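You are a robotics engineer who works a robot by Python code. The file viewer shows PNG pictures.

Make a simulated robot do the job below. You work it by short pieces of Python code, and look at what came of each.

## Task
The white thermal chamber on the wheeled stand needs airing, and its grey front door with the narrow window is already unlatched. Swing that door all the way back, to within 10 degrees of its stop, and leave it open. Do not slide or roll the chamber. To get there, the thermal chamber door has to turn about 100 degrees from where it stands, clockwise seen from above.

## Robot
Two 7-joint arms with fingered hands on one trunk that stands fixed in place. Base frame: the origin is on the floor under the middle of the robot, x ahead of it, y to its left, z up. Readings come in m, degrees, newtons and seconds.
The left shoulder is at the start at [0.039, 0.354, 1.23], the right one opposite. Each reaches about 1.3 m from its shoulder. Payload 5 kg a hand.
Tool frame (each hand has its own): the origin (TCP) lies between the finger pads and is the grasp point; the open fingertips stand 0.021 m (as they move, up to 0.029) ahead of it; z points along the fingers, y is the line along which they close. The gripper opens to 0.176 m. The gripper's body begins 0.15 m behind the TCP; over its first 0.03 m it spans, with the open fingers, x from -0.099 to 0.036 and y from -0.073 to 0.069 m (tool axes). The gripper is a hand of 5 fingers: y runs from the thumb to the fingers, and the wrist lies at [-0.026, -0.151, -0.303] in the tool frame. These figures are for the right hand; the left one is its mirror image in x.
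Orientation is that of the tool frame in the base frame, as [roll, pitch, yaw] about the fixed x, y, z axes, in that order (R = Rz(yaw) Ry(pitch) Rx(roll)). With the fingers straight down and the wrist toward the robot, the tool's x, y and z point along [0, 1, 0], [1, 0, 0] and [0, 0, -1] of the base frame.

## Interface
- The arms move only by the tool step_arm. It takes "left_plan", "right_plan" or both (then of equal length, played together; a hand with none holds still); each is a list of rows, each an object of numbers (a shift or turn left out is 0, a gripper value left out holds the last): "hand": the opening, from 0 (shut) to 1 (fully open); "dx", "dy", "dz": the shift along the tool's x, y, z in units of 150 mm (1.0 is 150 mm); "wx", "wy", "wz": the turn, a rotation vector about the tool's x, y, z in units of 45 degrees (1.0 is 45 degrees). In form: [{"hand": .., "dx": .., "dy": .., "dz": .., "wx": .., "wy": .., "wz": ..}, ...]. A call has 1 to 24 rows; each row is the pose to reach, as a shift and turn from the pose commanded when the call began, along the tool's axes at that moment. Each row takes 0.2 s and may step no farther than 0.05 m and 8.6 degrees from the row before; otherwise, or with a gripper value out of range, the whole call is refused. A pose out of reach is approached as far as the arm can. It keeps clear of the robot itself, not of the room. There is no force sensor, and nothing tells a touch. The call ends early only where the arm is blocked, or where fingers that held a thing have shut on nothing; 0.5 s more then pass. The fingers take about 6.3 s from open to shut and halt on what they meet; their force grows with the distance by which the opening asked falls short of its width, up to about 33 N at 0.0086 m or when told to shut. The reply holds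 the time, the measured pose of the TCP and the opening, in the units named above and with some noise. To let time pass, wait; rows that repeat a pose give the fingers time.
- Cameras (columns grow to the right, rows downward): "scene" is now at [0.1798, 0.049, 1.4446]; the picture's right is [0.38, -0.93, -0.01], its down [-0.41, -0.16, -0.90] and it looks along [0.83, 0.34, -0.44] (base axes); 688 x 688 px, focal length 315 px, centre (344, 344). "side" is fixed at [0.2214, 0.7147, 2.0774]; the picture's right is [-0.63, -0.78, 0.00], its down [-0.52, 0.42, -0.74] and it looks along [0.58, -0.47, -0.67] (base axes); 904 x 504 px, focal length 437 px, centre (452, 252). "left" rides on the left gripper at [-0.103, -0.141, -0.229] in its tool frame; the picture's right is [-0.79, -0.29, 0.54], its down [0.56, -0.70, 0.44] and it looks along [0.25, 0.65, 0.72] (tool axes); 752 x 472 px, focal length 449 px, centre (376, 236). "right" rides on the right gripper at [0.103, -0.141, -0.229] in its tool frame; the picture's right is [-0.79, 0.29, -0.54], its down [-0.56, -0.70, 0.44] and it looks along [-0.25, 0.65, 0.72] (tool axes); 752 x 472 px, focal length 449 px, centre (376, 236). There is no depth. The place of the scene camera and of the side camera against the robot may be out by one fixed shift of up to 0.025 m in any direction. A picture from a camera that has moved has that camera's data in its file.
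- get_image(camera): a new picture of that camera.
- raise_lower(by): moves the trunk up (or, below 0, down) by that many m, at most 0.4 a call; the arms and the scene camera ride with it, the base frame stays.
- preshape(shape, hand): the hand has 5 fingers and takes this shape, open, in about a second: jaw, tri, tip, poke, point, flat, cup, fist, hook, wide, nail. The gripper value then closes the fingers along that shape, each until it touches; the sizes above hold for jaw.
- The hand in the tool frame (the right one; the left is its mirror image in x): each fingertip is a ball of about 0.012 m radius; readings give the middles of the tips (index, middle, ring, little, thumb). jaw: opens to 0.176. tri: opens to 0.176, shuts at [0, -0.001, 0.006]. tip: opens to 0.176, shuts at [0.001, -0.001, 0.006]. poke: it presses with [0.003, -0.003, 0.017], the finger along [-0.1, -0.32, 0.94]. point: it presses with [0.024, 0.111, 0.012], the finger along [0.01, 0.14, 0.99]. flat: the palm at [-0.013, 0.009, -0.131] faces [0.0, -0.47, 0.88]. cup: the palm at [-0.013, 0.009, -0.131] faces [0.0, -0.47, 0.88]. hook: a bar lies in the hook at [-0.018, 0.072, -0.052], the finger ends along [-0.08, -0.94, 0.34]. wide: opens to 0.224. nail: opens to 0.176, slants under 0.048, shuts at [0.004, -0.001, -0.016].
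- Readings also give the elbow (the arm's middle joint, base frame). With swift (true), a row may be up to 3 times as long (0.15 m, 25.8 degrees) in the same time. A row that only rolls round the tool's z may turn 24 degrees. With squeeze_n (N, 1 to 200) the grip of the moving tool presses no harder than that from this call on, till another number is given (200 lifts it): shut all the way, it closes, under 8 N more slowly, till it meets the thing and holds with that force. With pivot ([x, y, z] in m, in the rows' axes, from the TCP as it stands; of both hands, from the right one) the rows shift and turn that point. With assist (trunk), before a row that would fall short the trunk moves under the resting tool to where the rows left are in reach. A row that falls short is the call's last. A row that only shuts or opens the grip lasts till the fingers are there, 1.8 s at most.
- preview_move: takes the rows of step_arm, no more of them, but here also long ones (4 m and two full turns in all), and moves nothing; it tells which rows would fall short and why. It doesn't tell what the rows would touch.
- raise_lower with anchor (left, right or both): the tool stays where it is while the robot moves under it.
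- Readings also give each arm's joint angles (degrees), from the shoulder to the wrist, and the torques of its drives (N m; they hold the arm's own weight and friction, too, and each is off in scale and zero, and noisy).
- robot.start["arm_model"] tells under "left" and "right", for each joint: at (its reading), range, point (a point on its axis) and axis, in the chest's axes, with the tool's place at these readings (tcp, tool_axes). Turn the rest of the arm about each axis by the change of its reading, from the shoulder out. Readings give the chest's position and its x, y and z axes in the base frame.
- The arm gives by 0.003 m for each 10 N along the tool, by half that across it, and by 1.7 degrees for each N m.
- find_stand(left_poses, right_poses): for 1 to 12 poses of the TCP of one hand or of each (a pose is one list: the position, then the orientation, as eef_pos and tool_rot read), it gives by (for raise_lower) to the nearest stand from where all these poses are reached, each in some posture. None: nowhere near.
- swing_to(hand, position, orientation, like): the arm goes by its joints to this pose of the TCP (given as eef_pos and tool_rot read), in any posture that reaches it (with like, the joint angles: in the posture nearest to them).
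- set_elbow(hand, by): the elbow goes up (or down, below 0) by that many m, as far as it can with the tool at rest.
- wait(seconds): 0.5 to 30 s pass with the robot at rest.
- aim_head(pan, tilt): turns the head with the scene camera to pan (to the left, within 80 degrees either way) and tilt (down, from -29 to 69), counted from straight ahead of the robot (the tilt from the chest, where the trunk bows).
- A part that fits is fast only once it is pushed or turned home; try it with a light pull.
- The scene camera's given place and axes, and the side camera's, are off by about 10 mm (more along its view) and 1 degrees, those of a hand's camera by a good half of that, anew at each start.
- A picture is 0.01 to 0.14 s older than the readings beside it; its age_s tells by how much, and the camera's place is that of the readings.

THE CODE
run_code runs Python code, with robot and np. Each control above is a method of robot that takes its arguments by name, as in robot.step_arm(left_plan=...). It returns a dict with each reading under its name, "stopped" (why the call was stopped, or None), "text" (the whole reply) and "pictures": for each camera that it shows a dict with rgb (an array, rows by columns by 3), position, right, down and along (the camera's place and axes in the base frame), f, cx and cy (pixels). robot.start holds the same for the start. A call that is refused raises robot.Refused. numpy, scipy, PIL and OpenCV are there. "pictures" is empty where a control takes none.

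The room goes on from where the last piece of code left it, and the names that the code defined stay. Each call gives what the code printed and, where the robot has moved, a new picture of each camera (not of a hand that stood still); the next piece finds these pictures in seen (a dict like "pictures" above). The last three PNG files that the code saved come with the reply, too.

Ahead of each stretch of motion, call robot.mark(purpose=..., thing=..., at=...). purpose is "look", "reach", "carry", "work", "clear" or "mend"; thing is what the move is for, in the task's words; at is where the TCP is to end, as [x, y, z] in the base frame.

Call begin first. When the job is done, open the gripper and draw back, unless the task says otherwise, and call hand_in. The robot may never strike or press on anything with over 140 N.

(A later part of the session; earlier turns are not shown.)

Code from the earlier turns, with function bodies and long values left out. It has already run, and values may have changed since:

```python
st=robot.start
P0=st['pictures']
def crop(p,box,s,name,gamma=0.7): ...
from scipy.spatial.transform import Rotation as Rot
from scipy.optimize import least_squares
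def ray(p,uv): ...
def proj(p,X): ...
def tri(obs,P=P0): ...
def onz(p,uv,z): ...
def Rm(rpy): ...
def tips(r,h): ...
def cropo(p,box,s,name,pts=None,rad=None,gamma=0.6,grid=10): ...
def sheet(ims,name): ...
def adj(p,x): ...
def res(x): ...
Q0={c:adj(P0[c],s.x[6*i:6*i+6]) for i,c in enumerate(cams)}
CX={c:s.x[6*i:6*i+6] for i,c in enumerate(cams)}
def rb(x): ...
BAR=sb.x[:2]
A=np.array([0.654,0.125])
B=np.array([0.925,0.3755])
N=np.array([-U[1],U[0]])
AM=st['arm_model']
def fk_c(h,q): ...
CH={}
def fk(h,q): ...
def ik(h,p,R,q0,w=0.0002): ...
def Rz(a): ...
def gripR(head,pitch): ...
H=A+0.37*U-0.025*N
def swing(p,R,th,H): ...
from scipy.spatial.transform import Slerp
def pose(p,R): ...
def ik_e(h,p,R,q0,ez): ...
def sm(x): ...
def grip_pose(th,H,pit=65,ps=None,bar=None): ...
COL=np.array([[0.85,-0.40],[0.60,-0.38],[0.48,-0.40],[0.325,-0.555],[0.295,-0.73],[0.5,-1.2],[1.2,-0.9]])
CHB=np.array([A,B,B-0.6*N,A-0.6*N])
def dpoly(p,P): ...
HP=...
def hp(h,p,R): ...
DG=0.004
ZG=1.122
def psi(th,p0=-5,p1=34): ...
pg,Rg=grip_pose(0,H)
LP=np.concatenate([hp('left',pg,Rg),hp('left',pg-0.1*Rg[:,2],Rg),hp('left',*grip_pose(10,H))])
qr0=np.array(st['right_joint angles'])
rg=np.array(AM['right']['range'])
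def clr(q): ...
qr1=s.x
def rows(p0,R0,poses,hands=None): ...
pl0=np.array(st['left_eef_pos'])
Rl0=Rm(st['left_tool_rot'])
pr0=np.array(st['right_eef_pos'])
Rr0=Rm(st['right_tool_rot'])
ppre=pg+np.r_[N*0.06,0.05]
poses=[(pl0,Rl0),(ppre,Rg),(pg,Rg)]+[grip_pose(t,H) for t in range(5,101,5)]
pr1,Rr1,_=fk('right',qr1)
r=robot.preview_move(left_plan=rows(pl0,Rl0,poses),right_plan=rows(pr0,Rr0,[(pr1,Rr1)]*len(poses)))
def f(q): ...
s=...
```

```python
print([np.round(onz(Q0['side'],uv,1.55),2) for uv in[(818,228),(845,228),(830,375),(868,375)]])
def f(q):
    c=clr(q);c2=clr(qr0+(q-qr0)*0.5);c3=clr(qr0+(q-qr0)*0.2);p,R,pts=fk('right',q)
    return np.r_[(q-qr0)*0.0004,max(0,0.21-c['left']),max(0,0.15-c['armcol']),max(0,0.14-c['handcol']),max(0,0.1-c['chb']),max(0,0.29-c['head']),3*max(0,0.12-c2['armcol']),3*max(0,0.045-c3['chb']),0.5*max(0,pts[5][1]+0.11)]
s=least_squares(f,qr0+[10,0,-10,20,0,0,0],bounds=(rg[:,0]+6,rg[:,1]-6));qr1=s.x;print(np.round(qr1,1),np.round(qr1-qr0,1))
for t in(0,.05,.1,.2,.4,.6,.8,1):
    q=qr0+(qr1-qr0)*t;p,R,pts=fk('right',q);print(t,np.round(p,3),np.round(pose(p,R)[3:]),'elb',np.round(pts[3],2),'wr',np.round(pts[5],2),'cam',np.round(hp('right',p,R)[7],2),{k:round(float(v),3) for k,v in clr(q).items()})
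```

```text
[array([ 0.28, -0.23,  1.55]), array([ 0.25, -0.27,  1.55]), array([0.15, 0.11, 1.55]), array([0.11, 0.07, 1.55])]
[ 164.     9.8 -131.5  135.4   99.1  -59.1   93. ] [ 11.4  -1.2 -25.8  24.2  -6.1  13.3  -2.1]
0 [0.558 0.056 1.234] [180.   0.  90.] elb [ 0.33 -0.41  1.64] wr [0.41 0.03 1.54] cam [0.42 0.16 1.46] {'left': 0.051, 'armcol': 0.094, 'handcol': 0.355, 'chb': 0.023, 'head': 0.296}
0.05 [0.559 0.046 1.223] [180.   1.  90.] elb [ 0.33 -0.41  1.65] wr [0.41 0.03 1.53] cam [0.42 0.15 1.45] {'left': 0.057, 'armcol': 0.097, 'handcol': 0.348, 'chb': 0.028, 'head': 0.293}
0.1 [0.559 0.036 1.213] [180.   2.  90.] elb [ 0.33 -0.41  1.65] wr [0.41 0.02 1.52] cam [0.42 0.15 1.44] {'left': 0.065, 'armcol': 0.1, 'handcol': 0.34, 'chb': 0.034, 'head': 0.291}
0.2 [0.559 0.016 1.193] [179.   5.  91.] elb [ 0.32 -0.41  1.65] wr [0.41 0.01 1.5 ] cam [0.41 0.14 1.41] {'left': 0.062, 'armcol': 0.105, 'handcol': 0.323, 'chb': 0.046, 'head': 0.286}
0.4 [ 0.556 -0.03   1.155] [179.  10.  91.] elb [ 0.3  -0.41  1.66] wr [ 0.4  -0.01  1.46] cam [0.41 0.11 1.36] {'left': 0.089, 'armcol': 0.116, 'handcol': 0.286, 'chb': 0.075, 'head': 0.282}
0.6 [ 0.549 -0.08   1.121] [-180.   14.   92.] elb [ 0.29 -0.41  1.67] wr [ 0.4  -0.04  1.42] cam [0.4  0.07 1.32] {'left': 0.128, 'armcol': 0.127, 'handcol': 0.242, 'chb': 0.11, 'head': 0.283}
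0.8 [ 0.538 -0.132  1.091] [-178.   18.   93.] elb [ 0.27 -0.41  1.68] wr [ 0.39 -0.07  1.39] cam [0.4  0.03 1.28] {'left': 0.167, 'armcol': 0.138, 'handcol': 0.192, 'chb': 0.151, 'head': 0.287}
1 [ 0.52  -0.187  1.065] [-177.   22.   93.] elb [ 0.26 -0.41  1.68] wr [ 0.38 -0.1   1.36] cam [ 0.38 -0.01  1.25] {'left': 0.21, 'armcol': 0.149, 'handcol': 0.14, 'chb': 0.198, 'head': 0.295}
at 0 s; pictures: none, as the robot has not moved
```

```python
HEAD=np.array([[0.265,-0.14,z] for z in(1.44,1.5,1.55,1.6)])
def hd(q):
    p,R,pts=fk('right',q);arm=np.array([pts[4]*(1-t)+pts[5]*t for t in np.linspace(0,1,9)])
    return np.min(np.linalg.norm(arm[:,None]-HEAD[None],axis=2))
def f2(q):return np.r_[f(q),2*max(0,0.145-hd(q))]
s=least_squares(f2,qr1-[1,0,0,0,0,0,0],bounds=(rg[:,0]+6,rg[:,1]-6));qr1=s.x;print(np.round(qr1,1),np.round(qr1-qr0,1))
for t in(0,.05,.1,.2,.4,.6,.8,1):
    q=qr0+(qr1-qr0)*t;p,R,pts=fk('right',q);print(t,np.round(p,3),np.round(pose(p,R)[3:]),'elb',np.round(pts[3],2),'wr',np.round(pts[5],2),'cam',np.round(hp('right',p,R)[7],2),{k:round(float(v),3) for k,v in clr(q).items()},round(hd(q),3))
```

```text
[ 161.6    7.4 -137.2  130.7  110.8  -53.1   72.4] [  9.   -3.6 -31.5  19.5   5.6  19.3 -22.7]
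0 [0.558 0.056 1.234] [180.   0.  90.] elb [ 0.33 -0.41  1.64] wr [0.41 0.03 1.54] cam [0.42 0.16 1.46] {'left': 0.051, 'armcol': 0.094, 'handcol': 0.355, 'chb': 0.023, 'head': 0.296} 0.122
0.05 [0.558 0.046 1.22 ] [-180.    2.   91.] elb [ 0.33 -0.41  1.64] wr [0.41 0.03 1.52] cam [0.42 0.15 1.45] {'left': 0.058, 'armcol': 0.097, 'handcol': 0.349, 'chb': 0.027, 'head': 0.295} 0.123
0.1 [0.558 0.036 1.207] [-179.    3.   91.] elb [ 0.33 -0.41  1.65] wr [0.41 0.02 1.51] cam [0.42 0.15 1.43] {'left': 0.064, 'armcol': 0.099, 'handcol': 0.342, 'chb': 0.033, 'head': 0.295} 0.124
0.2 [0.556 0.014 1.181] [-178.    6.   93.] elb [ 0.32 -0.41  1.65] wr [0.42 0.01 1.49] cam [0.42 0.14 1.4 ] {'left': 0.059, 'armcol': 0.105, 'handcol': 0.327, 'chb': 0.044, 'head': 0.295} 0.126
0.4 [ 0.55  -0.034  1.133] [-174.   12.   96.] elb [ 0.31 -0.4   1.66] wr [ 0.43 -0.01  1.45] cam [0.42 0.1  1.35] {'left': 0.088, 'armcol': 0.115, 'handcol': 0.291, 'chb': 0.074, 'head': 0.299} 0.127
0.6 [ 0.54  -0.087  1.092] [-170.   16.   99.] elb [ 0.3  -0.4   1.66] wr [ 0.43 -0.04  1.41] cam [0.41 0.07 1.3 ] {'left': 0.132, 'armcol': 0.125, 'handcol': 0.245, 'chb': 0.112, 'head': 0.308} 0.133
0.8 [ 0.525 -0.143  1.057] [-166.   20.  101.] elb [ 0.29 -0.4   1.67] wr [ 0.44 -0.07  1.38] cam [0.41 0.02 1.26] {'left': 0.17, 'armcol': 0.135, 'handcol': 0.193, 'chb': 0.158, 'head': 0.319} 0.137
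1 [ 0.504 -0.199  1.028] [-161.   23.  104.] elb [ 0.28 -0.39  1.68] wr [ 0.44 -0.11  1.35] cam [ 0.4  -0.02  1.23] {'left': 0.207, 'armcol': 0.146, 'handcol': 0.139, 'chb': 0.209, 'head': 0.333} 0.144
at 0 s; pictures: none, as the robot has not moved
```

```python
pr1,Rr1,_=fk('right',qr1);ps=pose(pr1,Rr1)
robot.mark(purpose='clear',thing='thermal chamber door (right hand out of the way of its handle)',at=ps[:3])
r=robot.swing_to(hand='right',position=ps[:3],orientation=ps[3:],like=[float(v) for v in qr1]);print(r['text']);last=r
```

```text
time: 1.5
left_eef_pos: [0.4531, 0.6293, 1.298]
left_tool_rot: [-179.7, 0.3, 90.1]
left_gripper_width: 0.1758
left_shape: jaw
left_fingertips: [[-0.0113, 0.1, 0.0059], [0.0184, 0.0999, 0.007], [0.0476, 0.1007, 0.0004], [0.075, 0.0975, -0.032], [-0.0002, -0.1015, 0.0043]]
left_joint angles: [60.3, 106.1, -9.4, 120.8, 108.2, -90.1, 27.2]
left_joint torques: [21.29, 25.0, 26.58, -17.29, -2.33, 4.12, 0.22]
left_elbow: [-0.0506, 0.8342, 1.335]
right_eef_pos: [0.5646, -0.0057, 1.179]
right_tool_rot: [-177.2, 6.6, 91.9]
right_gripper_width: 0.1758
right_shape: jaw
right_fingertips: [[0.0109, 0.1, 0.0061], [-0.0194, 0.0995, 0.0075], [-0.0476, 0.1015, -0.0002], [-0.0744, 0.0987, -0.0313], [0.0006, -0.1007, 0.0044]]
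right_joint angles: [152.4, 12.4, -111.3, 115.4, 105.1, -71.2, 90.4]
right_joint torques: [38.37, 14.09, 15.44, -32.92, -7.1, -0.14, 0.65]
right_elbow: [0.3132, -0.4283, 1.6395]
trunk travel left (down, up): [-0.389, 0.412]
chest position: [0.0379, -0.0004, 1.2306]
chest axes: [[0.9959, 0.0003, -0.0906], [-0.0002, 1.0, 0.0009], [0.0906, -0.0009, 0.9959]]
head pan, tilt: [22.2, 25.1]
stopped (right hand): the arm was blocked; the commanded pose is now the measured one
at 2 s; pictures: scene, right, side
```

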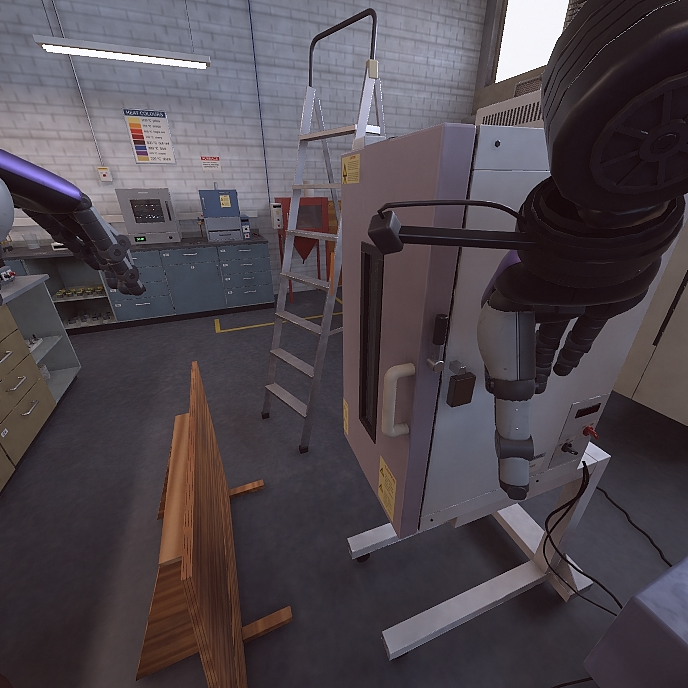

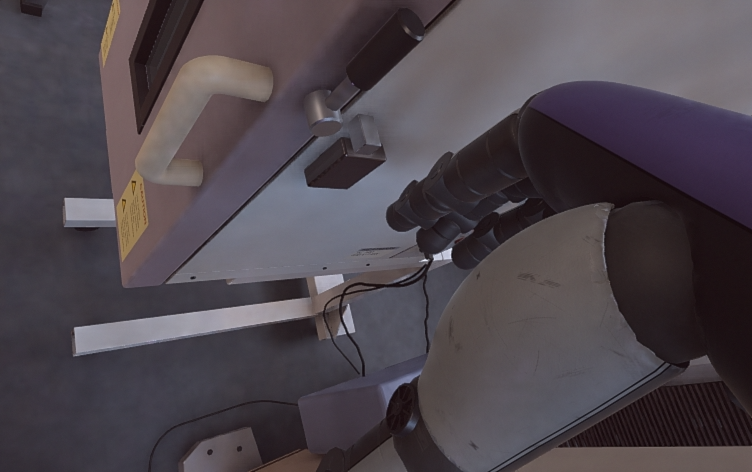

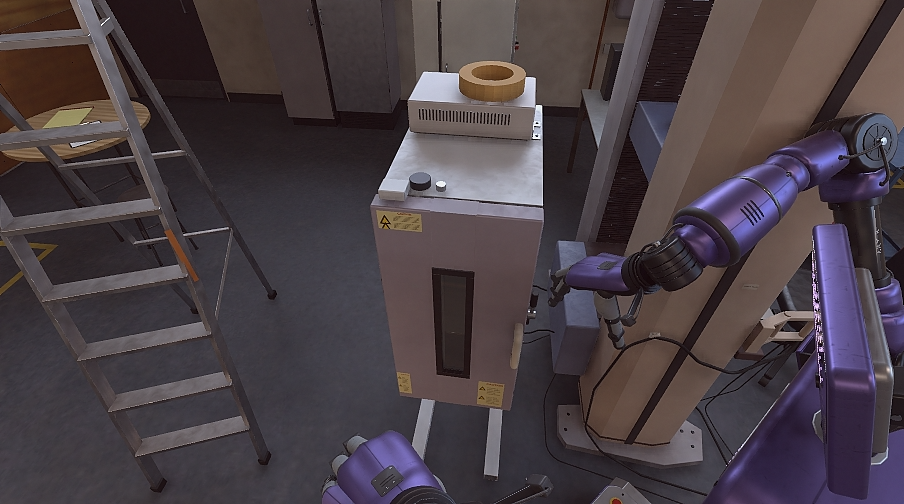

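```python
def cal(c,p,r=None):
    if c in('scene','side'):return adj(p,CX[c])
    M0=np.array([P0[c][a] for a in('right','down','along')]).T;M=np.array([p[a] for a in('right','down','along')]).T;D=M@M0.T
    return adj(p,np.r_[D@CX[c][:3],D@CX[c][3:]])
Q1={c:cal(c,p) for c,p in seen.items()};P1=dict(seen)
qn=np.array(last['right_joint angles']);p,R,pts=fk('right',qn);print(np.round(p,4),np.round(pose(p,R)[3:],1),np.round(pts,3),clr(qn),hd(qn))
qm,e,er=ik('right',pr1,Rr1,qr0);print('min-norm',np.round(qm-qr0,1),'done',qn-qr0,np.round(fk('right',qm)[2][3],3))
for o in[dict(side=(558,406),right=(251,427)),dict(side=(559,437),right=(200,442)),dict(side=(566,326),right=(299,398))]:print(tri(o,Q1))
print(tri(dict(scene=(412.5,369),right=(266,82)),Q1),tri(dict(scene=(407,428.5),right=(199,173)),Q1))
sheet([cropo(Q1['side'],(740,60,904,300),4,None,[pts[3],pts[4],np.array(last['right_elbow'])],grid=20),cropo(Q0['side'],(740,60,904,300),4,None,grid=20)],'a.png')
cropo(Q1['side'],(540,0,904,490),3,'b.png',[np.r_[c,z] for c in COL[1:5] for z in np.arange(0.1,2,0.1)],grid=50)
```

```text
[ 0.5631 -0.0054  1.1795] [-177.     6.7   91.7] [[ 5.700e-02 -2.680e-01  1.230e+00]
 [ 5.600e-02 -3.540e-01  1.230e+00]
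 [ 1.360e-01 -3.860e-01  1.353e+00]
 [ 3.360e-01 -4.270e-01  1.639e+00]
 [ 3.820e-01 -2.850e-01  1.609e+00]
 [ 4.280e-01  1.000e-03  1.490e+00]
 [ 4.590e-01 -4.000e-03  1.445e+00]] {'left': np.float64(0.07000389822376811), 'armcol': np.float64(0.08262513716288568), 'handcol': np.float64(0.3064840402935053), 'chb': np.float64(0.0528762103288242), 'head': np.float64(0.30829700942887905)} 0.13977819377624884
min-norm [ -7.6   9.6 -15.8  19.5  -5.7  -2.2 -16.2] done [-0.2  1.4 -5.6  4.2 -0.1  1.2 -4.7] [ 0.38  -0.5    1.583]
(array([ 0.73955374, -0.38178334,  0.04674326]), {'side': [0.4, 0.3], 'right': [0.3, -1.0]})
(array([ 0.64556739, -0.28646621,  0.00073843]), {'side': [-0.3, -0.2], 'right': [-0.2, 0.4]})
(array([0.56109632, 0.00901802, 1.13194054]), {'side': [12.6, 8.7], 'right': [19.9, -60.3]})
(array([0.6729969 , 0.13864196, 1.16429875]), {'scene': [-1.0, 0.1], 'right': [2.4, 1.3]}) (array([0.66454605, 0.13681661, 1.03866344]), {'scene': [-1.1, -0.0], 'right': [2.2, 1.1]})
at 2 s; pictures: a.png, b.png
```

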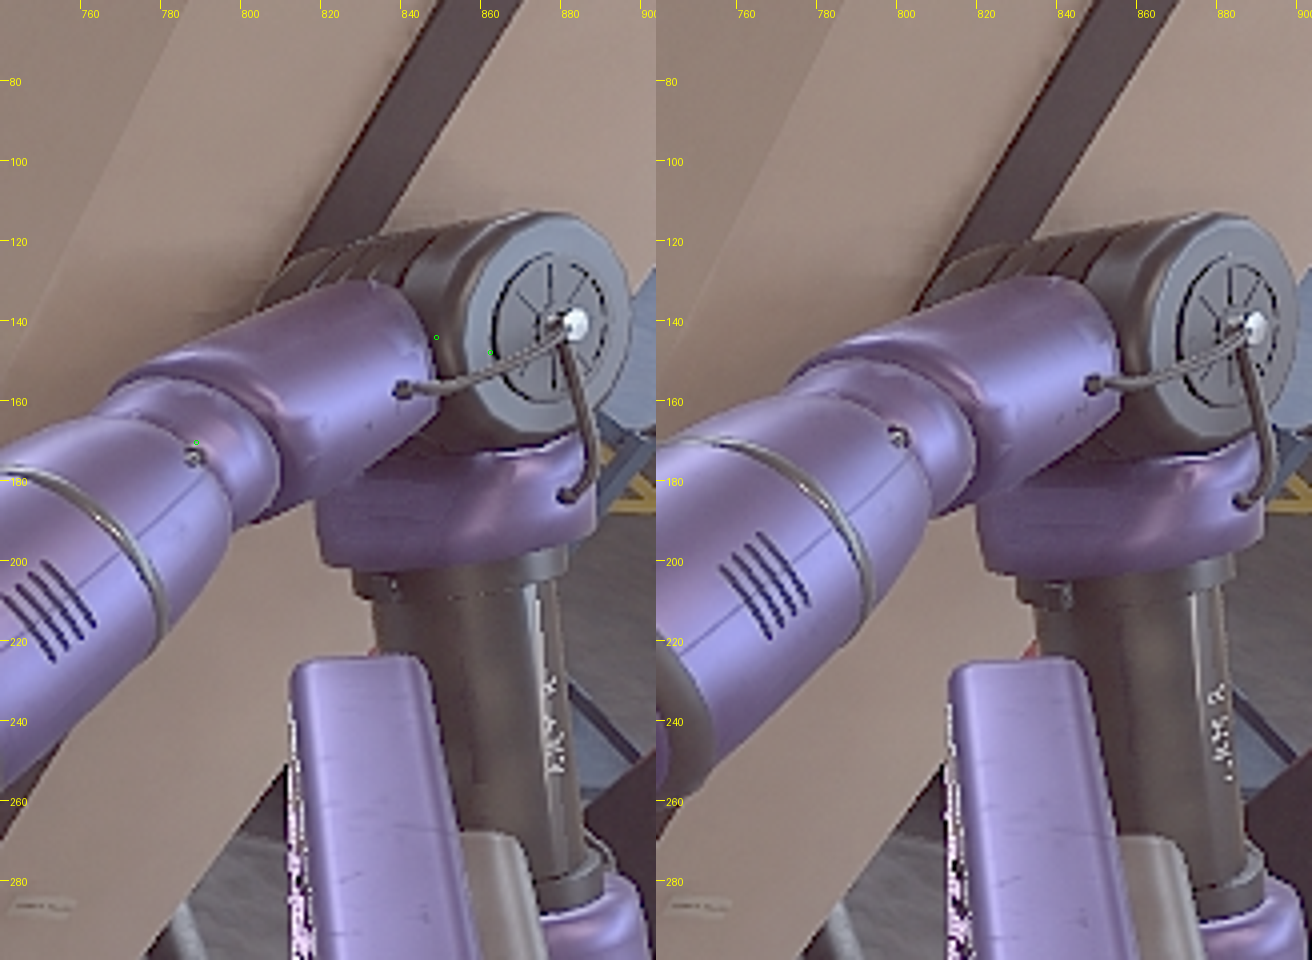

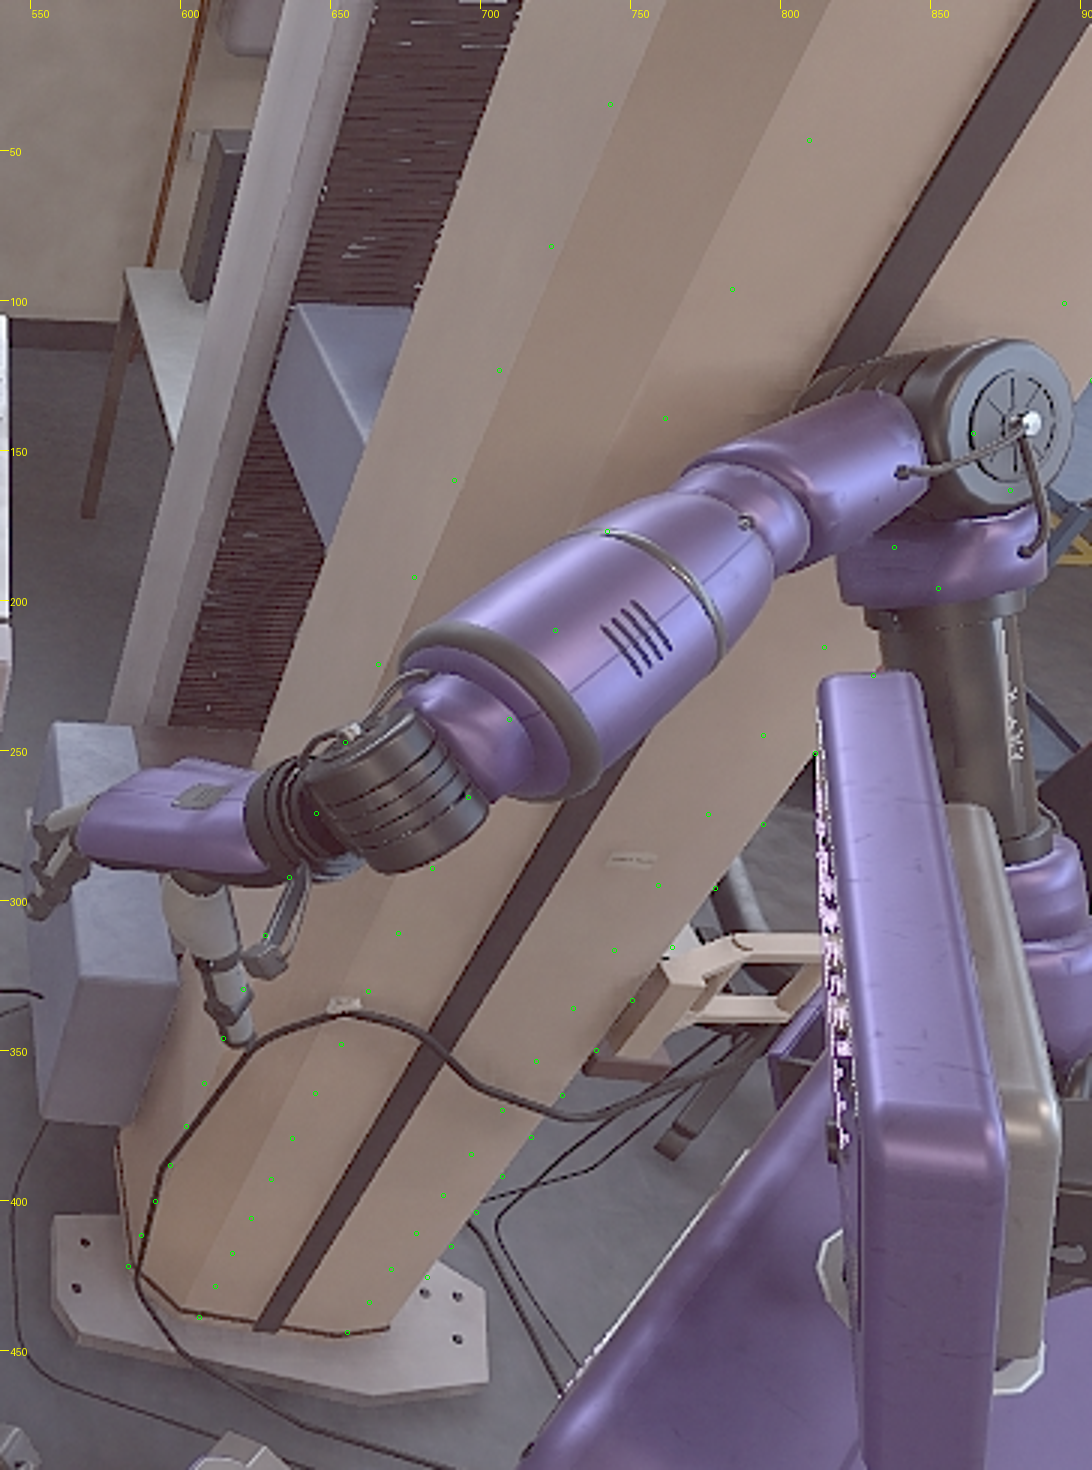

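```python
pr_n=np.array(last['right_eef_pos']);Rr_n=Rm(last['right_tool_rot'])
WR=np.array([-0.026,-0.151,-0.303])
# sphere model of a hand (right), tool frame
HS=np.array([[0.011,0.1,0.006,.015],[-0.075,0.1,-0.03,.015],[0,-0.1,0,.015],[0.02,0.11,-0.06,.018],[-0.085,0.11,-0.07,.018],[0.015,0.06,-0.12,.03],[-0.07,0.05,-0.13,.03],[0.01,-0.07,-0.12,.03],[0,-0.09,-0.06,.02],[-0.025,-0.02,-0.17,.06],[0.103,-0.141,-0.229,.03],[0.05,-0.12,-0.23,.025],[-0.026,-0.1,-0.235,.055],[-0.026,-0.151,-0.303,.075]])
def hs(h,p,R):return p+(HS[:,:3]*([1,1,1] if h=='right' else [-1,1,1]))@R.T
LS=np.concatenate([hs('left',pg,Rg),hs('left',ppre,Rg),hs('left',*grip_pose(8,H))]);LRad=np.tile(HS[:,3],3)
def lgap(p,R):return np.min(np.linalg.norm(hs('right',p,R)[:,None]-LS[None],axis=2)-HS[:,3,None]-LRad[None])
def elbgap(q):
    m=AM['right'];R=np.eye(3)
    for i in range(3):R=R@Rot.from_rotvec(np.array(m['axis'][i])*np.radians(q[i]-m['at'][i])).as_matrix()
    ax=CH['right'][0]@R@np.array(m['axis'][3]);pts=fk('right',q)[2]
    return dpoly(pts[3]-0.04*ax,COL)-0.05,dpoly(pts[4],COL)-0.05
def jac(h,q):
    p,R,_=fk(h,q);J=np.zeros((6,7))
    for i in range(7):
        d=np.zeros(7);d[i]=0.01;p2,R2,_=fk(h,q+d);J[:3,i]=(p2-p)/0.01;J[3:,i]=Rot.from_matrix(R2@R.T).as_rotvec()/0.01
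    return J
def track(h,q,poses,W=np.ones(7)):
    out=[];q=np.array(q,float)
    for p,R in poses:
        for k in range(3):
            pp,RR,_=fk(h,q);e=np.r_[p-pp,Rot.from_matrix(R@RR.T).as_rotvec()];q=q+np.linalg.pinv(jac(h,q)/W)@e/W
        out.append(q.copy())
    return np.array(out)
def wpath(p0,R0,w1,R1,n,wr=WR,ease=True):
    w0=p0+R0@wr;sl=Slerp([0,1],Rot.from_matrix([R0,R1]));out=[]
    for t in np.linspace(0,1,n+1)[1:]:
        t=0.5*t+0.5*sm(t) if ease else t
        R=sl(min(t,1)).as_matrix();out.append((w0+(w1-w0)*t-R@wr,R))
    return out
print('now',elbgap(qn),'start',elbgap(qr0),lgap(pr_n,Rr_n));print(np.round(hs('left',pg,Rg),3))
w0=pr_n+Rr_n@WR
for dq in[(0,-30,0),(-20,-30,0),(-20,-30,30),(-20,-30,-30),(0,-35,40),(0,-35,-40),(20,-35,0),(-30,-35,60),(0,-40,20)]:
  for dw in([0,0,0],[0,-0.01,0.07]):
    R1=fk('right',qn+np.r_[0,0,0,0,dq])[1];ps=wpath(pr_n,Rr_n,w0+dw,R1,6);qs=track('right',qn,ps);q=qs[-1]
    print(dq,dw,'tcp',np.round(ps[-1][0],2),'cam',np.round(hs('right',*ps[-1])[10],2),'q',np.round(q),'lgap',round(lgap(*ps[-1]),3),'elb',np.round([elbgap(x)[0] for x in qs[[0,2,5]]],3),'hd',round(hd(q),3),'col',round(clr(q)['handcol'],2),'chb',round(min(clr(x)['chb'] for x in qs),3))
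```

```text
now (np.float64(0.001600032691361948), np.float64(0.10102776060579095)) start (np.float64(0.014605830260523228), np.float64(0.12064162992918646)) -0.03201100215588322
[[0.725 0.214 1.121]
 [0.668 0.288 1.117]
 [0.56  0.102 1.122]
 [0.721 0.236 1.185]
 [0.66  0.315 1.15 ]
 [0.663 0.229 1.237]
 [0.606 0.287 1.21 ]
 [0.558 0.153 1.235]
 [0.552 0.128 1.176]
 [0.565 0.226 1.266]
 [0.525 0.079 1.373]
 [0.512 0.131 1.352]
 [0.484 0.199 1.324]
 [0.427 0.191 1.386]]
(0, -30, 0) [0, 0, 0] tcp [ 0.55 -0.17  1.23] cam [0.46 0.07 1.36] q [ 161.    9. -120.  116.  110.  -92.   87.] lgap 0.004 elb [0.007 0.028 0.06 ] hd 0.113 col 0.14 chb 0.066
(0, -30, 0) [0, -0.01, 0.07] tcp [ 0.55 -0.18  1.3 ] cam [0.46 0.06 1.43] q [ 164.   11. -118.  111.  112.  -96.   80.] lgap 0.012 elb [0.007 0.028 0.061] hd 0.109 col 0.13 chb 0.066
(-20, -30, 0) [0, 0, 0] tcp [ 0.65 -0.16  1.29] cam [0.49 0.07 1.37] q [ 165.    6. -123.  116.   93.  -87.   91.] lgap -0.027 elb [0.01  0.042 0.09 ] hd 0.097 col 0.17 chb 0.056
(-20, -30, 0) [0, -0.01, 0.07] tcp [ 0.65 -0.17  1.36] cam [0.49 0.06 1.44] q [ 167.   10. -121.  111.   95.  -89.   82.] lgap 0.012 elb [0.01  0.041 0.086] hd 0.099 col 0.16 chb 0.057
(-20, -30, 30) [0, 0, 0] tcp [ 0.67 -0.13  1.29] cam [0.54 0.08 1.43] q [ 166.    5. -124.  116.   94.  -85.  121.] lgap -0.004 elb [0.012 0.05  0.103] hd 0.09 col 0.15 chb 0.052
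(-20, -30, 30) [0, -0.01, 0.07] tcp [ 0.67 -0.14  1.36] cam [0.54 0.07 1.5 ] q [ 169.    9. -123.  111.   96.  -87.  112.] lgap 0.044 elb [0.012 0.048 0.1  ] hd 0.094 col 0.14 chb 0.053
(-20, -30, -30) [0, 0, 0] tcp [ 0.64 -0.19  1.3 ] cam [0.45 0.02 1.34] q [ 163.    7. -121.  115.   92.  -89.   61.] lgap 0.039 elb [0.008 0.034 0.076] hd 0.105 col 0.18 chb 0.061
(-20, -30, -30) [0, -0.01, 0.07] tcp [ 0.64 -0.2   1.37] cam [0.45 0.01 1.41] q [ 165.   11. -119.  111.   93.  -91.   52.] lgap 0.049 elb [0.008 0.033 0.072] hd 0.105 col 0.17 chb 0.062
(0, -35, 40) [0, 0, 0] tcp [ 0.58 -0.17  1.24] cam [0.54 0.06 1.41] q [ 166.    6. -124.  116.  113.  -91.  125.] lgap -0.012 elb [0.012 0.049 0.1  ] hd 0.092 col 0.1 chb 0.064
(0, -35, 40) [0, -0.01, 0.07] tcp [ 0.58 -0.18  1.31] cam [0.54 0.05 1.48] q [ 169.    8. -123.  111.  114.  -95.  118.] lgap 0.052 elb [0.012 0.049 0.101] hd 0.093 col 0.09 chb 0.065
(0, -35, -40) [0, 0, 0] tcp [ 0.53 -0.23  1.26] cam [0.39 0.01 1.35] q [ 158.   10. -117.  116.  108.  -99.   48.] lgap 0.047 elb [0.003 0.017 0.041] hd 0.123 col 0.14 chb 0.072
(0, -35, -40) [0, -0.01, 0.07] tcp [ 0.53 -0.24  1.33] cam [ 0.39 -0.    1.42] q [ 161.   13. -115.  111.  109. -104.   41.] lgap 0.095 elb [0.003 0.017 0.042] hd 0.117 col 0.13 chb 0.073
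(20, -35, 0) [0, 0, 0] tcp [ 0.43 -0.19  1.21] cam [0.43 0.06 1.35] q [ 159.   10. -117.  116.  128. -100.   86.] lgap 0.032 elb [0.004 0.019 0.042] hd 0.122 col 0.11 chb 0.077
(20, -35, 0) [0, -0.01, 0.07] tcp [ 0.43 -0.2   1.28] cam [0.43 0.05 1.42] q [ 162.   12. -116.  111.  129. -106.   80.] lgap 0.032 elb [0.004 0.02  0.047] hd 0.115 col 0.1 chb 0.078
(-30, -35, 60) [0, 0, 0] tcp [ 0.72 -0.13  1.37] cam [0.56 0.07 1.51] q [ 169.    3. -127.  116.   87.  -86.  154.] lgap 0.047 elb [0.015 0.066 0.132] hd 0.075 col 0.12 chb 0.041
(-30, -35, 60) [0, -0.01, 0.07] tcp [ 0.72 -0.14  1.44] cam [0.56 0.06 1.58] q [ 172.    6. -126.  111.   88.  -87.  145.] lgap 0.095 elb [0.015 0.064 0.129] hd 0.083 col 0.11 chb 0.043
(0, -40, 20) [0, 0, 0] tcp [ 0.55 -0.21  1.25] cam [0.51 0.05 1.38] q [ 165.    6. -124.  116.  112.  -96.  105.] lgap -0.027 elb [0.011 0.046 0.098] hd 0.093 col 0.08 chb 0.068
(0, -40, 20) [0, -0.01, 0.07] tcp [ 0.55 -0.22  1.32] cam [0.51 0.04 1.45] q [ 169.    9. -123.  111.  113. -100.   98.] lgap 0.025 elb [0.011 0.046 0.099] hd 0.094 col 0.07 chb 0.069
at 2 s; pictures: none, as the robot has not moved
```

```python
robot.mark(purpose='mend',thing='right elbow, away from the column beside the thermal chamber',at=[float(v) for v in pr_n])
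r=robot.set_elbow(hand='right',by=0.03);print(r['text']);last=r
qn=np.array(last['right_joint angles']);pr_n=np.array(last['right_eef_pos']);Rr_n=Rm(last['right_tool_rot'])
print(elbgap(qn),hd(qn))
```

```text
time: 2.1
left_eef_pos: [0.4513, 0.6311, 1.2981]
left_tool_rot: [-179.8, 0.4, 90.2]
left_gripper_width: 0.1758
left_shape: jaw
left_fingertips: [[-0.0113, 0.1, 0.0059], [0.0184, 0.0999, 0.007], [0.0476, 0.1007, 0.0004], [0.075, 0.0975, -0.032], [-0.0002, -0.1015, 0.0043]]
left_joint angles: [60.5, 106.1, -9.6, 120.8, 108.1, -90.1, 27.2]
left_joint torques: [16.69, 22.28, 28.86, -15.01, -1.85, 5.02, 0.19]
left_elbow: [-0.0498, 0.8357, 1.3331]
right_eef_pos: [0.5628, -0.0059, 1.1811]
right_tool_rot: [-177.6, 6.7, 91.8]
right_gripper_width: 0.1758
right_shape: jaw
right_fingertips: [[0.0109, 0.1, 0.0061], [-0.0194, 0.0995, 0.0075], [-0.0476, 0.1015, -0.0002], [-0.0744, 0.0987, -0.0313], [0.0006, -0.1007, 0.0044]]
right_joint angles: [151.5, 12.8, -110.4, 115.6, 104.1, -72.2, 90.8]
right_joint torques: [41.39, 13.33, 12.63, -32.78, -6.4, -0.15, 0.44]
right_elbow: [0.3149, -0.4293, 1.6369]
right hand out of reach, approached as far as the arm can: row 1
trunk travel left (down, up): [-0.389, 0.412]
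chest position: [0.0358, 0.0016, 1.231]
chest axes: [[0.996, 0.0002, -0.0898], [-0.0002, 1.0, -0.0006], [0.0898, 0.0006, 0.996]]
head pan, tilt: [22.3, 25.1]
stopped (right hand): the arm was blocked; the commanded pose is now the measured one
(np.float64(-0.004185151367749627), np.float64(0.0967621829415946)) 0.14117517579042016
at 2 s; pictures: scene, side
```

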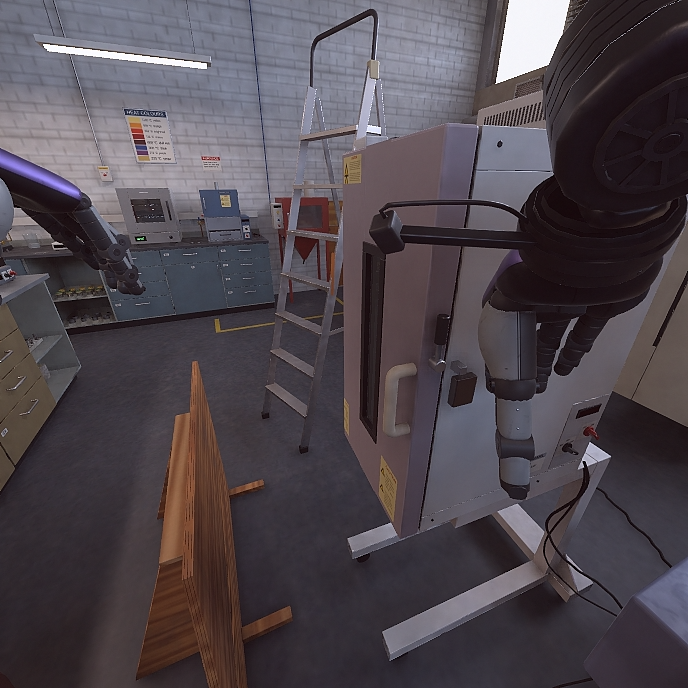

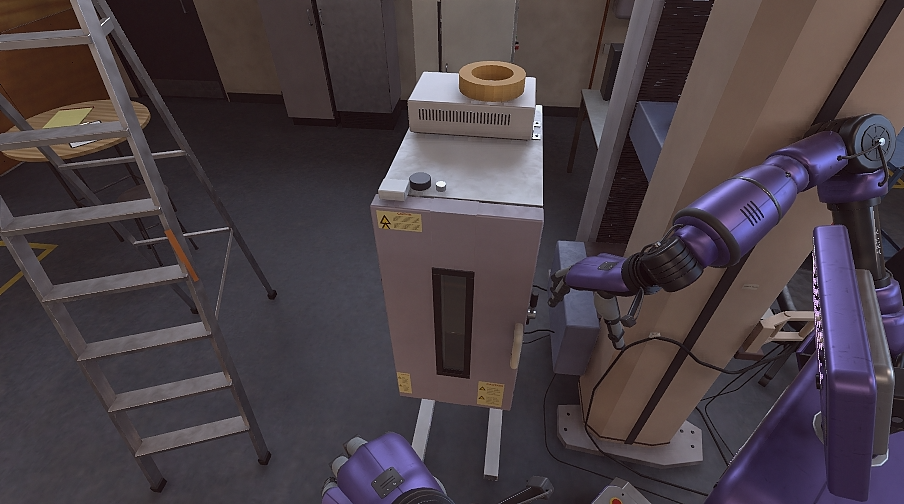

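```python
r=robot.get_image(camera='side');print(r['text'])
for d in([-0.02,0,0],[-0.05,0,0],[-0.08,0,0],[-0.12,0,0],[-0.16,0,0],[0,0.1,0],[0,0.2,0],[-0.05,0.15,0],[0,0.1,0.35]):
    ps=[(pr_n+np.array(d)*t,Rr_n) for t in np.linspace(0,1,9)[1:]]
    r=robot.preview_move(right_plan=rows(pr_n,Rr_n,ps));print(d,r['text'][:260].replace('\n',' | '))
```

```text
taken
[-0.02, 0, 0] every row is in reach | right fingertips at the last pose, as now bent (base frame): [[0.641, 0.008, 1.17], [0.642, -0.022, 1.172], [0.644, -0.05, 1.182], [0.643, -0.074, 1.217], [0.44, -0.008, 1.182]]
[-0.05, 0, 0] every row is in reach | right fingertips at the last pose, as now bent (base frame): [[0.611, 0.008, 1.17], [0.612, -0.022, 1.172], [0.614, -0.05, 1.182], [0.613, -0.073, 1.217], [0.41, -0.008, 1.182]]
[-0.08, 0, 0] every row is in reach | right fingertips at the last pose, as now bent (base frame): [[0.581, 0.008, 1.17], [0.582, -0.022, 1.172], [0.584, -0.05, 1.183], [0.583, -0.073, 1.217], [0.38, -0.008, 1.182]]
[-0.12, 0, 0] every row is in reach | right fingertips at the last pose, as now bent (base frame): [[0.541, 0.008, 1.17], [0.542, -0.022, 1.173], [0.544, -0.05, 1.183], [0.543, -0.073, 1.218], [0.34, -0.008, 1.183]]
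[-0.16, 0, 0] every row is in reach | right fingertips at the last pose, as now bent (base frame): [[0.501, 0.008, 1.17], [0.502, -0.022, 1.173], [0.504, -0.05, 1.183], [0.503, -0.073, 1.218], [0.3, -0.008, 1.183]]
[0, 0.1, 0] every row is in reach | right fingertips at the last pose, as now bent (base frame): [[0.661, 0.108, 1.17], [0.662, 0.078, 1.172], [0.664, 0.05, 1.182], [0.663, 0.026, 1.217], [0.46, 0.092, 1.182]]
[0, 0.2, 0] every row is in reach | right fingertips at the last pose, as now bent (base frame): [[0.661, 0.207, 1.17], [0.662, 0.178, 1.173], [0.664, 0.15, 1.183], [0.663, 0.126, 1.218], [0.461, 0.192, 1.183]]
[-0.05, 0.15, 0] every row is in reach | right fingertips at the last pose, as now bent (base frame): [[0.611, 0.158, 1.17], [0.612, 0.128, 1.173], [0.614, 0.1, 1.183], [0.613, 0.077, 1.218], [0.41, 0.142, 1.183]]
[0, 0.1, 0.35] every row is in reach | right fingertips at the last pose, as now bent (base frame): [[0.662, 0.107, 1.52], [0.663, 0.077, 1.522], [0.665, 0.049, 1.532], [0.665, 0.026, 1.567], [0.462, 0.091, 1.532]]
at 2 s; pictures: scene, side
```

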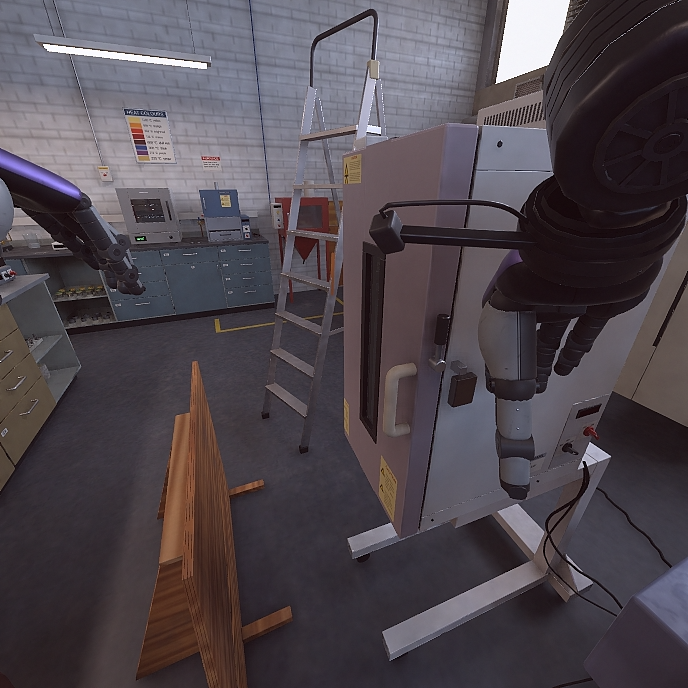

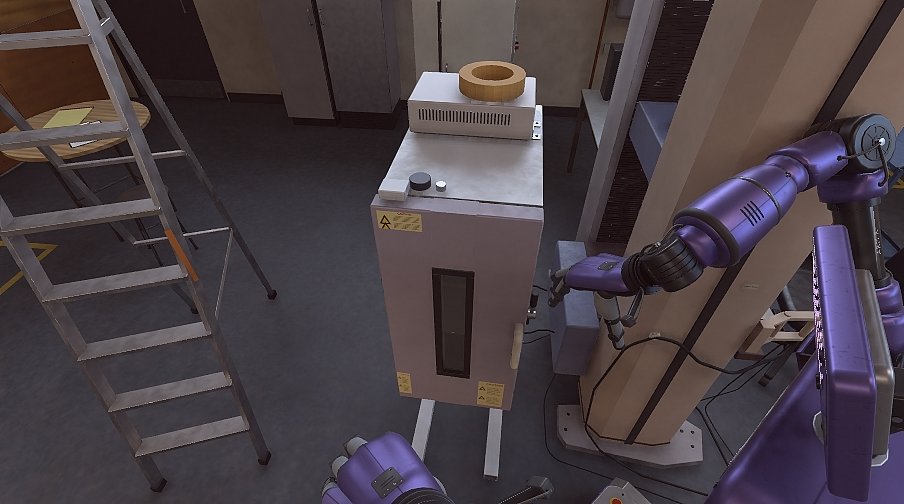

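```python
def nullv(h,q):
    v=np.linalg.svd(jac(h,q))[2][-1];return v/v[0]
def track2(h,q,poses,drift=0,W=np.ones(7),q1=None):
    out=[];q=np.array(q,float)
    for P in poses:
        q=track(h,q,[P],W)[0]
        if drift:q=track(h,q-drift*nullv(h,q),[P])[0]
        if q1 is not None:
            for k in range(3):q=track(h,q+np.clip(q1-q[0],-3,3)*nullv(h,q),[P])[0]
        out.append(q.copy())
    return np.array(out)
def chbgap(p,R,h='right'):
    X=hs(h,p,R);g=[np.hypot(dpoly(x,CHB),max(0,x[2]-1.52))-r for x,r in zip(X,HS[:,3])]
    lat=[np.hypot(np.linalg.norm(x[:2]-[0.657,0.098]),max(0,x[2]-1.28,1.14-x[2]))-r-0.014 for x,r in zip(X,HS[:,3])]
    return min(g+lat)
w0=pr_n+Rr_n@WR
def bez(P,t):
    P=[np.array(a,float) for a in P]
    while len(P)>1:P=[a*(1-t)+b*t for a,b in zip(P,P[1:])]
    return P[0]
def parkpath(w1,w2,R1,n):
    sl=Slerp([0,1],Rot.from_matrix([Rr_n,R1]));out=[]
    for t in np.linspace(0,1,n+1)[1:]:
        t=0.6*t+0.4*sm(t);R=sl(min(1,1-(1-t)**2)).as_matrix();out.append((bez([w0,w1,w2],t)-R@WR,R))
    return out
R1=Rot.from_rotvec(np.radians([-22,0,0])).as_matrix()@Rr_n
pk=parkpath([0.42,0.12,1.53],[0.42,0.12,1.81],R1,11)
print(np.round([p for p,R in pk],3));print('chb',np.round([chbgap(*P) for P in pk],3),'lgap',lgap(*pk[-1]),'cam',hs('right',*pk[-1])[10])
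for nm,kw in dict(minn={},d1=dict(drift=0.4),d2=dict(drift=1.2),q150=dict(q1=150),q145=dict(q1=145),wt=dict(W=np.array([3,3,3,2,1,1,1.]))).items():
    qs=track2('right',qn,pk,**kw);print(nm,np.round(qs[-1]),np.round([min(elbgap(q)) for q in qs],3),np.round([hd(q) for q in qs[::2]],2))
print(robot.preview_move(right_plan=rows(pr_n,Rr_n,pk))['text'])
```

```text
[[ 0.562 -0.006  1.188]
 [ 0.562 -0.006  1.2  ]
 [ 0.561 -0.005  1.218]
 [ 0.56  -0.005  1.244]
 [ 0.56  -0.004  1.276]
 [ 0.559 -0.003  1.315]
 [ 0.559 -0.003  1.358]
 [ 0.559 -0.002  1.403]
 [ 0.559 -0.002  1.448]
 [ 0.558 -0.002  1.49 ]
 [ 0.558 -0.002  1.525]]
chb [0.033 0.031 0.031 0.029 0.028 0.027 0.026 0.025 0.024 0.025 0.042] lgap 0.12204018276089865 cam [0.4231372  0.19759148 1.68277296]
minn [ 163.   -3. -105.   69.  114. -107.   47.] [0.008 0.023 0.038 0.054 0.07  0.085 0.099 0.114 0.127 0.141 0.153] [0.14 0.12 0.11 0.12 0.14 0.16]
d1 [ 160.   -2. -100.   69.  110. -111.   49.] [0.006 0.018 0.031 0.045 0.059 0.072 0.085 0.098 0.111 0.123 0.135] [0.14 0.13 0.12 0.13 0.14 0.16]
d2 [ 153.   -2.  -90.   69.  101. -117.   51.] [0.001 0.009 0.018 0.028 0.038 0.049 0.059 0.071 0.083 0.095 0.107] [0.14 0.14 0.13 0.14 0.15 0.16]
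q150 [ 150.   -2.  -85.   69.   97. -121.   51.] [-0.005  0.005  0.016  0.025  0.034  0.043  0.052  0.061  0.072  0.084
  0.097] [0.14 0.14 0.13 0.14 0.16 0.16]
q145 [ 145.   -2.  -78.   69.   90. -126.   52.] [-0.031 -0.02  -0.01   0.001  0.011  0.021  0.032  0.043  0.056  0.071
  0.087] [0.15 0.15 0.15 0.15 0.16 0.17]
wt [ 160.   -2. -100.   69.  111. -110.   49.] [0.006 0.018 0.031 0.044 0.058 0.071 0.085 0.098 0.111 0.125 0.137] [0.14 0.13 0.12 0.13 0.14 0.16]
every row is in reach
right fingertips at the last pose, as now bent (base frame): [[0.658, 0.006, 1.509], [0.659, -0.021, 1.523], [0.661, -0.043, 1.543], [0.66, -0.052, 1.584], [0.458, -0.005, 1.527]]
at 2 s; pictures: scene, side
```

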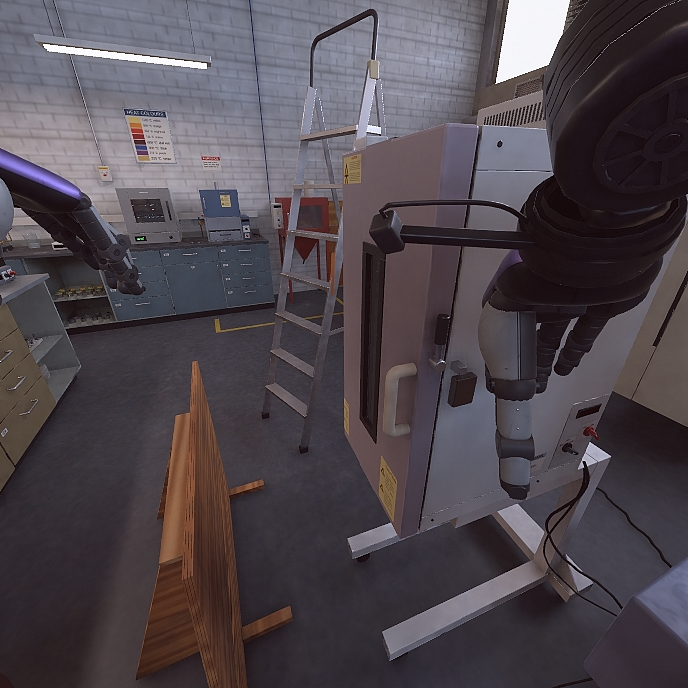

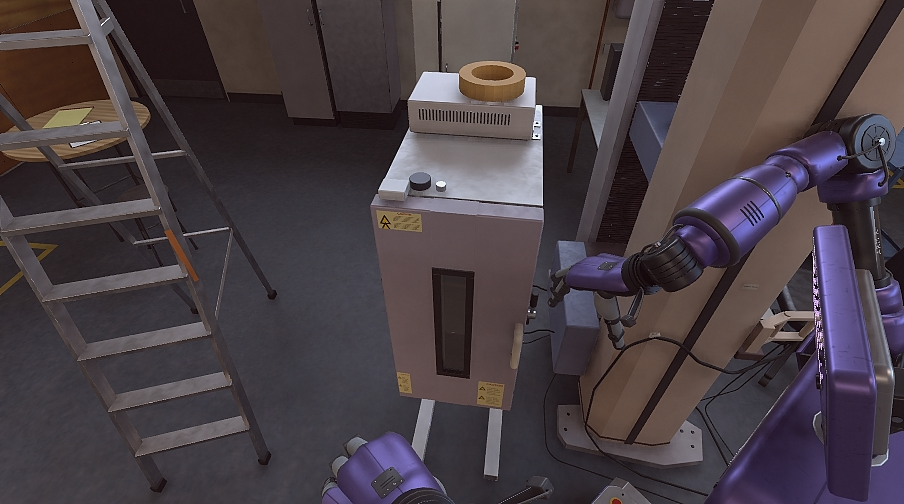

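```python
def parkpath(w1,w2,R1,n):
    sl=Slerp([0,1],Rot.from_matrix([Rr_n,R1]));out=[]
    for t in np.linspace(0,1,n+1)[1:]:
        t=0.6*t+0.4*np.sin(t*np.pi/2);R=sl(min(1,1-(1-t)**2.5) if t<1 else 1).as_matrix();out.append((bez([w0,w1,w2],t)-R@WR,R))
    return out
def steps(p0,R0,ps):
    L=[(p0,R0)]+ps
    return np.round([np.linalg.norm(b[0]-a[0]) for a,b in zip(L,L[1:])],3),np.round([np.degrees(Rot.from_matrix(a[1].T@b[1]).magnitude()) for a,b in zip(L,L[1:])],1)
for rx,ry,rz in[(-14,4,-15),(-10,6,-20),(-15,8,-5)]:
    R1=Rz(rz)@Rot.from_rotvec(np.radians([rx,ry,0])).as_matrix()@Rr_n
    pk=parkpath([0.425,0.14,1.51],[0.43,0.12,1.81],R1,11)
    print(np.round(pk[-1][0],3),steps(pr_n,Rr_n,pk));print('chb',np.round([chbgap(*P) for P in pk],3),'lgap',lgap(*pk[-1]),'cam',hs('right',*pk[-1])[10])
    for nm,kw in dict(minn={},d2=dict(drift=1.2),q150=dict(q1=150)).items():
        qs=track2('right',qn,pk,**kw);print(' ',nm,np.round(qs[-1]),np.round([min(elbgap(q)) for q in qs],3),np.round([hd(q) for q in qs[::2]],2))
```

```text
[0.522 0.011 1.502] (array([0.011, 0.017, 0.023, 0.028, 0.033, 0.036, 0.038, 0.038, 0.038,
       0.037, 0.034]), array([5.3, 4.4, 3.5, 2.7, 1.9, 1.3, 0.9, 0.5, 0.3, 0.1, 0. ]))
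chb [0.035 0.037 0.044 0.046 0.054 0.058 0.057 0.057 0.058 0.06  0.063] lgap 0.09405117587310279 cam [0.45058006 0.21235574 1.69483109]
  minn [ 162.   -3. -105.   68.  123. -113.   65.] [0.019 0.04  0.058 0.073 0.086 0.098 0.109 0.12  0.13  0.141 0.151] [0.13 0.12 0.11 0.13 0.14 0.16]
  d2 [ 152.   -2.  -90.   68.  110. -122.   70.] [0.012 0.025 0.037 0.046 0.054 0.062 0.069 0.077 0.085 0.094 0.104] [0.14 0.13 0.13 0.14 0.15 0.16]
  q150 [ 150.   -2.  -86.   68.  107. -125.   71.] [0.005 0.02  0.032 0.041 0.049 0.056 0.062 0.069 0.077 0.087 0.097] [0.14 0.14 0.14 0.14 0.16 0.17]
[0.508 0.027 1.493] (array([0.014, 0.018, 0.023, 0.028, 0.032, 0.035, 0.037, 0.038, 0.038,
       0.037, 0.034]), array([5.9, 4.9, 3.9, 2.9, 2.1, 1.5, 1. , 0.6, 0.3, 0.1, 0. ]))
chb [0.036 0.038 0.045 0.046 0.052 0.064 0.064 0.064 0.064 0.068 0.069] lgap 0.0818274223193826 cam [0.45822634 0.21864425 1.70188161]
  minn [ 162.   -3. -105.   68.  126. -113.   72.] [0.019 0.039 0.056 0.071 0.084 0.096 0.107 0.118 0.128 0.138 0.149] [0.13 0.12 0.12 0.13 0.14 0.16]
  d2 [ 152.   -2.  -89.   68.  113. -122.   79.] [0.012 0.024 0.035 0.044 0.052 0.06  0.067 0.075 0.083 0.092 0.103] [0.14 0.13 0.13 0.14 0.15 0.16]
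  q150 [ 150.   -2.  -86.   68.  111. -124.   80.] [0.005 0.02  0.032 0.041 0.049 0.056 0.062 0.069 0.077 0.087 0.097] [0.14 0.14 0.14 0.14 0.16 0.17]
[0.517 0.024 1.496] (array([0.014, 0.017, 0.023, 0.028, 0.032, 0.035, 0.037, 0.038, 0.038,
       0.037, 0.034]), array([4.5, 3.7, 3. , 2.3, 1.6, 1.1, 0.7, 0.4, 0.2, 0.1, 0. ]))
chb [0.029 0.027 0.024 0.02  0.025 0.042 0.042 0.041 0.042 0.042 0.043] lgap 0.09639178416667546 cam [0.42681451 0.21317513 1.6937019 ]
  minn [ 161.   -3. -102.   68.  123. -111.   57.] [0.016 0.033 0.049 0.063 0.075 0.087 0.098 0.109 0.119 0.13  0.142] [0.14 0.12 0.12 0.13 0.14 0.16]
  d2 [ 151.   -2.  -87.   68.  110. -120.   63.] [0.009 0.02  0.029 0.038 0.045 0.053 0.06  0.069 0.078 0.088 0.099] [0.14 0.14 0.14 0.15 0.16 0.17]
  q150 [ 150.   -2.  -86.   68.  109. -121.   63.] [0.005 0.02  0.032 0.041 0.049 0.056 0.062 0.069 0.077 0.087 0.097] [0.14 0.14 0.14 0.14 0.16 0.17]
at 2 s; pictures: none, as the robot has not moved
```

```python
R1=Rz(-15)@Rot.from_rotvec(np.radians([-12,2,0])).as_matrix()@Rr_n
pk=parkpath([0.425,0.14,1.51],[0.435,0.09,1.81],R1,10)
g=[chbgap(*P) for P in pk];print(steps(pr_n,Rr_n,pk),np.round(g,3),lgap(*pk[-1]))
qs=track2('right',qn,pk,drift=1.2);print(np.round(qs[-1]),np.round([min(elbgap(q)) for q in qs],3))
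pv=robot.preview_move(right_plan=rows(pr_n,Rr_n,pk))['text'];print(pv)
if min(g)>0.03 and pv.startswith('every row') and lgap(*pk[-1])>0.08:
    robot.mark(purpose='clear',thing='thermal chamber door (right hand out of the way of its handle)',at=[float(v) for v in pk[-1][0]])
    r=robot.step_arm(right_plan=rows(pr_n,Rr_n,pk));print(r['text']);last=r
    qn=np.array(last['right_joint angles']);print(elbgap(qn),hd(qn))
```

```text
(array([0.011, 0.019, 0.026, 0.032, 0.037, 0.04 , 0.042, 0.042, 0.041,
       0.038]), array([5.4, 4.3, 3.3, 2.4, 1.7, 1.1, 0.6, 0.3, 0.1, 0. ])) [0.034 0.036 0.045 0.049 0.051 0.054 0.056 0.058 0.061 0.068] 0.10225020736837817
[ 153.    2.  -92.   71.  109. -119.   70.] [0.014 0.029 0.04  0.048 0.055 0.06  0.066 0.071 0.078 0.086]
every row is in reach
right fingertips at the last pose, as now bent (base frame): [[0.638, -0.028, 1.486], [0.632, -0.056, 1.495], [0.628, -0.081, 1.51], [0.624, -0.096, 1.549], [0.442, 0.012, 1.509]]
time: 5.4
left_eef_pos: [0.4501, 0.6304, 1.2974]
left_tool_rot: [-179.8, 0.2, 90.3]
left_gripper_width: 0.1758
left_shape: jaw
left_fingertips: [[-0.0113, 0.1, 0.0059], [0.0184, 0.0999, 0.007], [0.0476, 0.1007, 0.0004], [0.075, 0.0975, -0.032], [-0.0002, -0.1015, 0.0043]]
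left_joint angles: [60.0, 106.1, -9.0, 120.8, 108.1, -90.3, 27.4]
left_joint torques: [17.79, 23.2, 26.98, -15.48, -2.08, 4.75, 0.15]
left_elbow: [-0.0492, 0.8374, 1.3354]
right_eef_pos: [0.5403, -0.0103, 1.5036]
right_tool_rot: [-175.0, 18.7, 77.3]
right_gripper_width: 0.1758
right_shape: jaw
right_fingertips: [[0.0109, 0.1, 0.0061], [-0.0194, 0.0995, 0.0075], [-0.0476, 0.1015, -0.0002], [-0.0744, 0.0987, -0.0313], [0.0006, -0.1007, 0.0044]]
right_joint angles: [159.7, 0.5, -101.8, 70.8, 117.4, -112.6, 66.6]
right_joint torques: [38.26, 20.23, 5.0, -32.9, -6.7, 0.39, 0.67]
right_elbow: [0.2546, -0.3217, 1.6816]
right joints allow a turn about the tool's z of: [30.0, -120.0]
trunk travel left (down, up): [-0.389, 0.412]
chest position: [0.0359, 0.0011, 1.2308]
chest axes: [[0.9959, 0.0002, -0.09], [-0.0002, 1.0, -0.0001], [0.09, 0.0001, 0.9959]]
head pan, tilt: [22.3, 25.1]
(np.float64(0.11703398319999818), np.float64(0.19678592352276808)) 0.16986483239117883
at 5 s; pictures: scene, right, side
```

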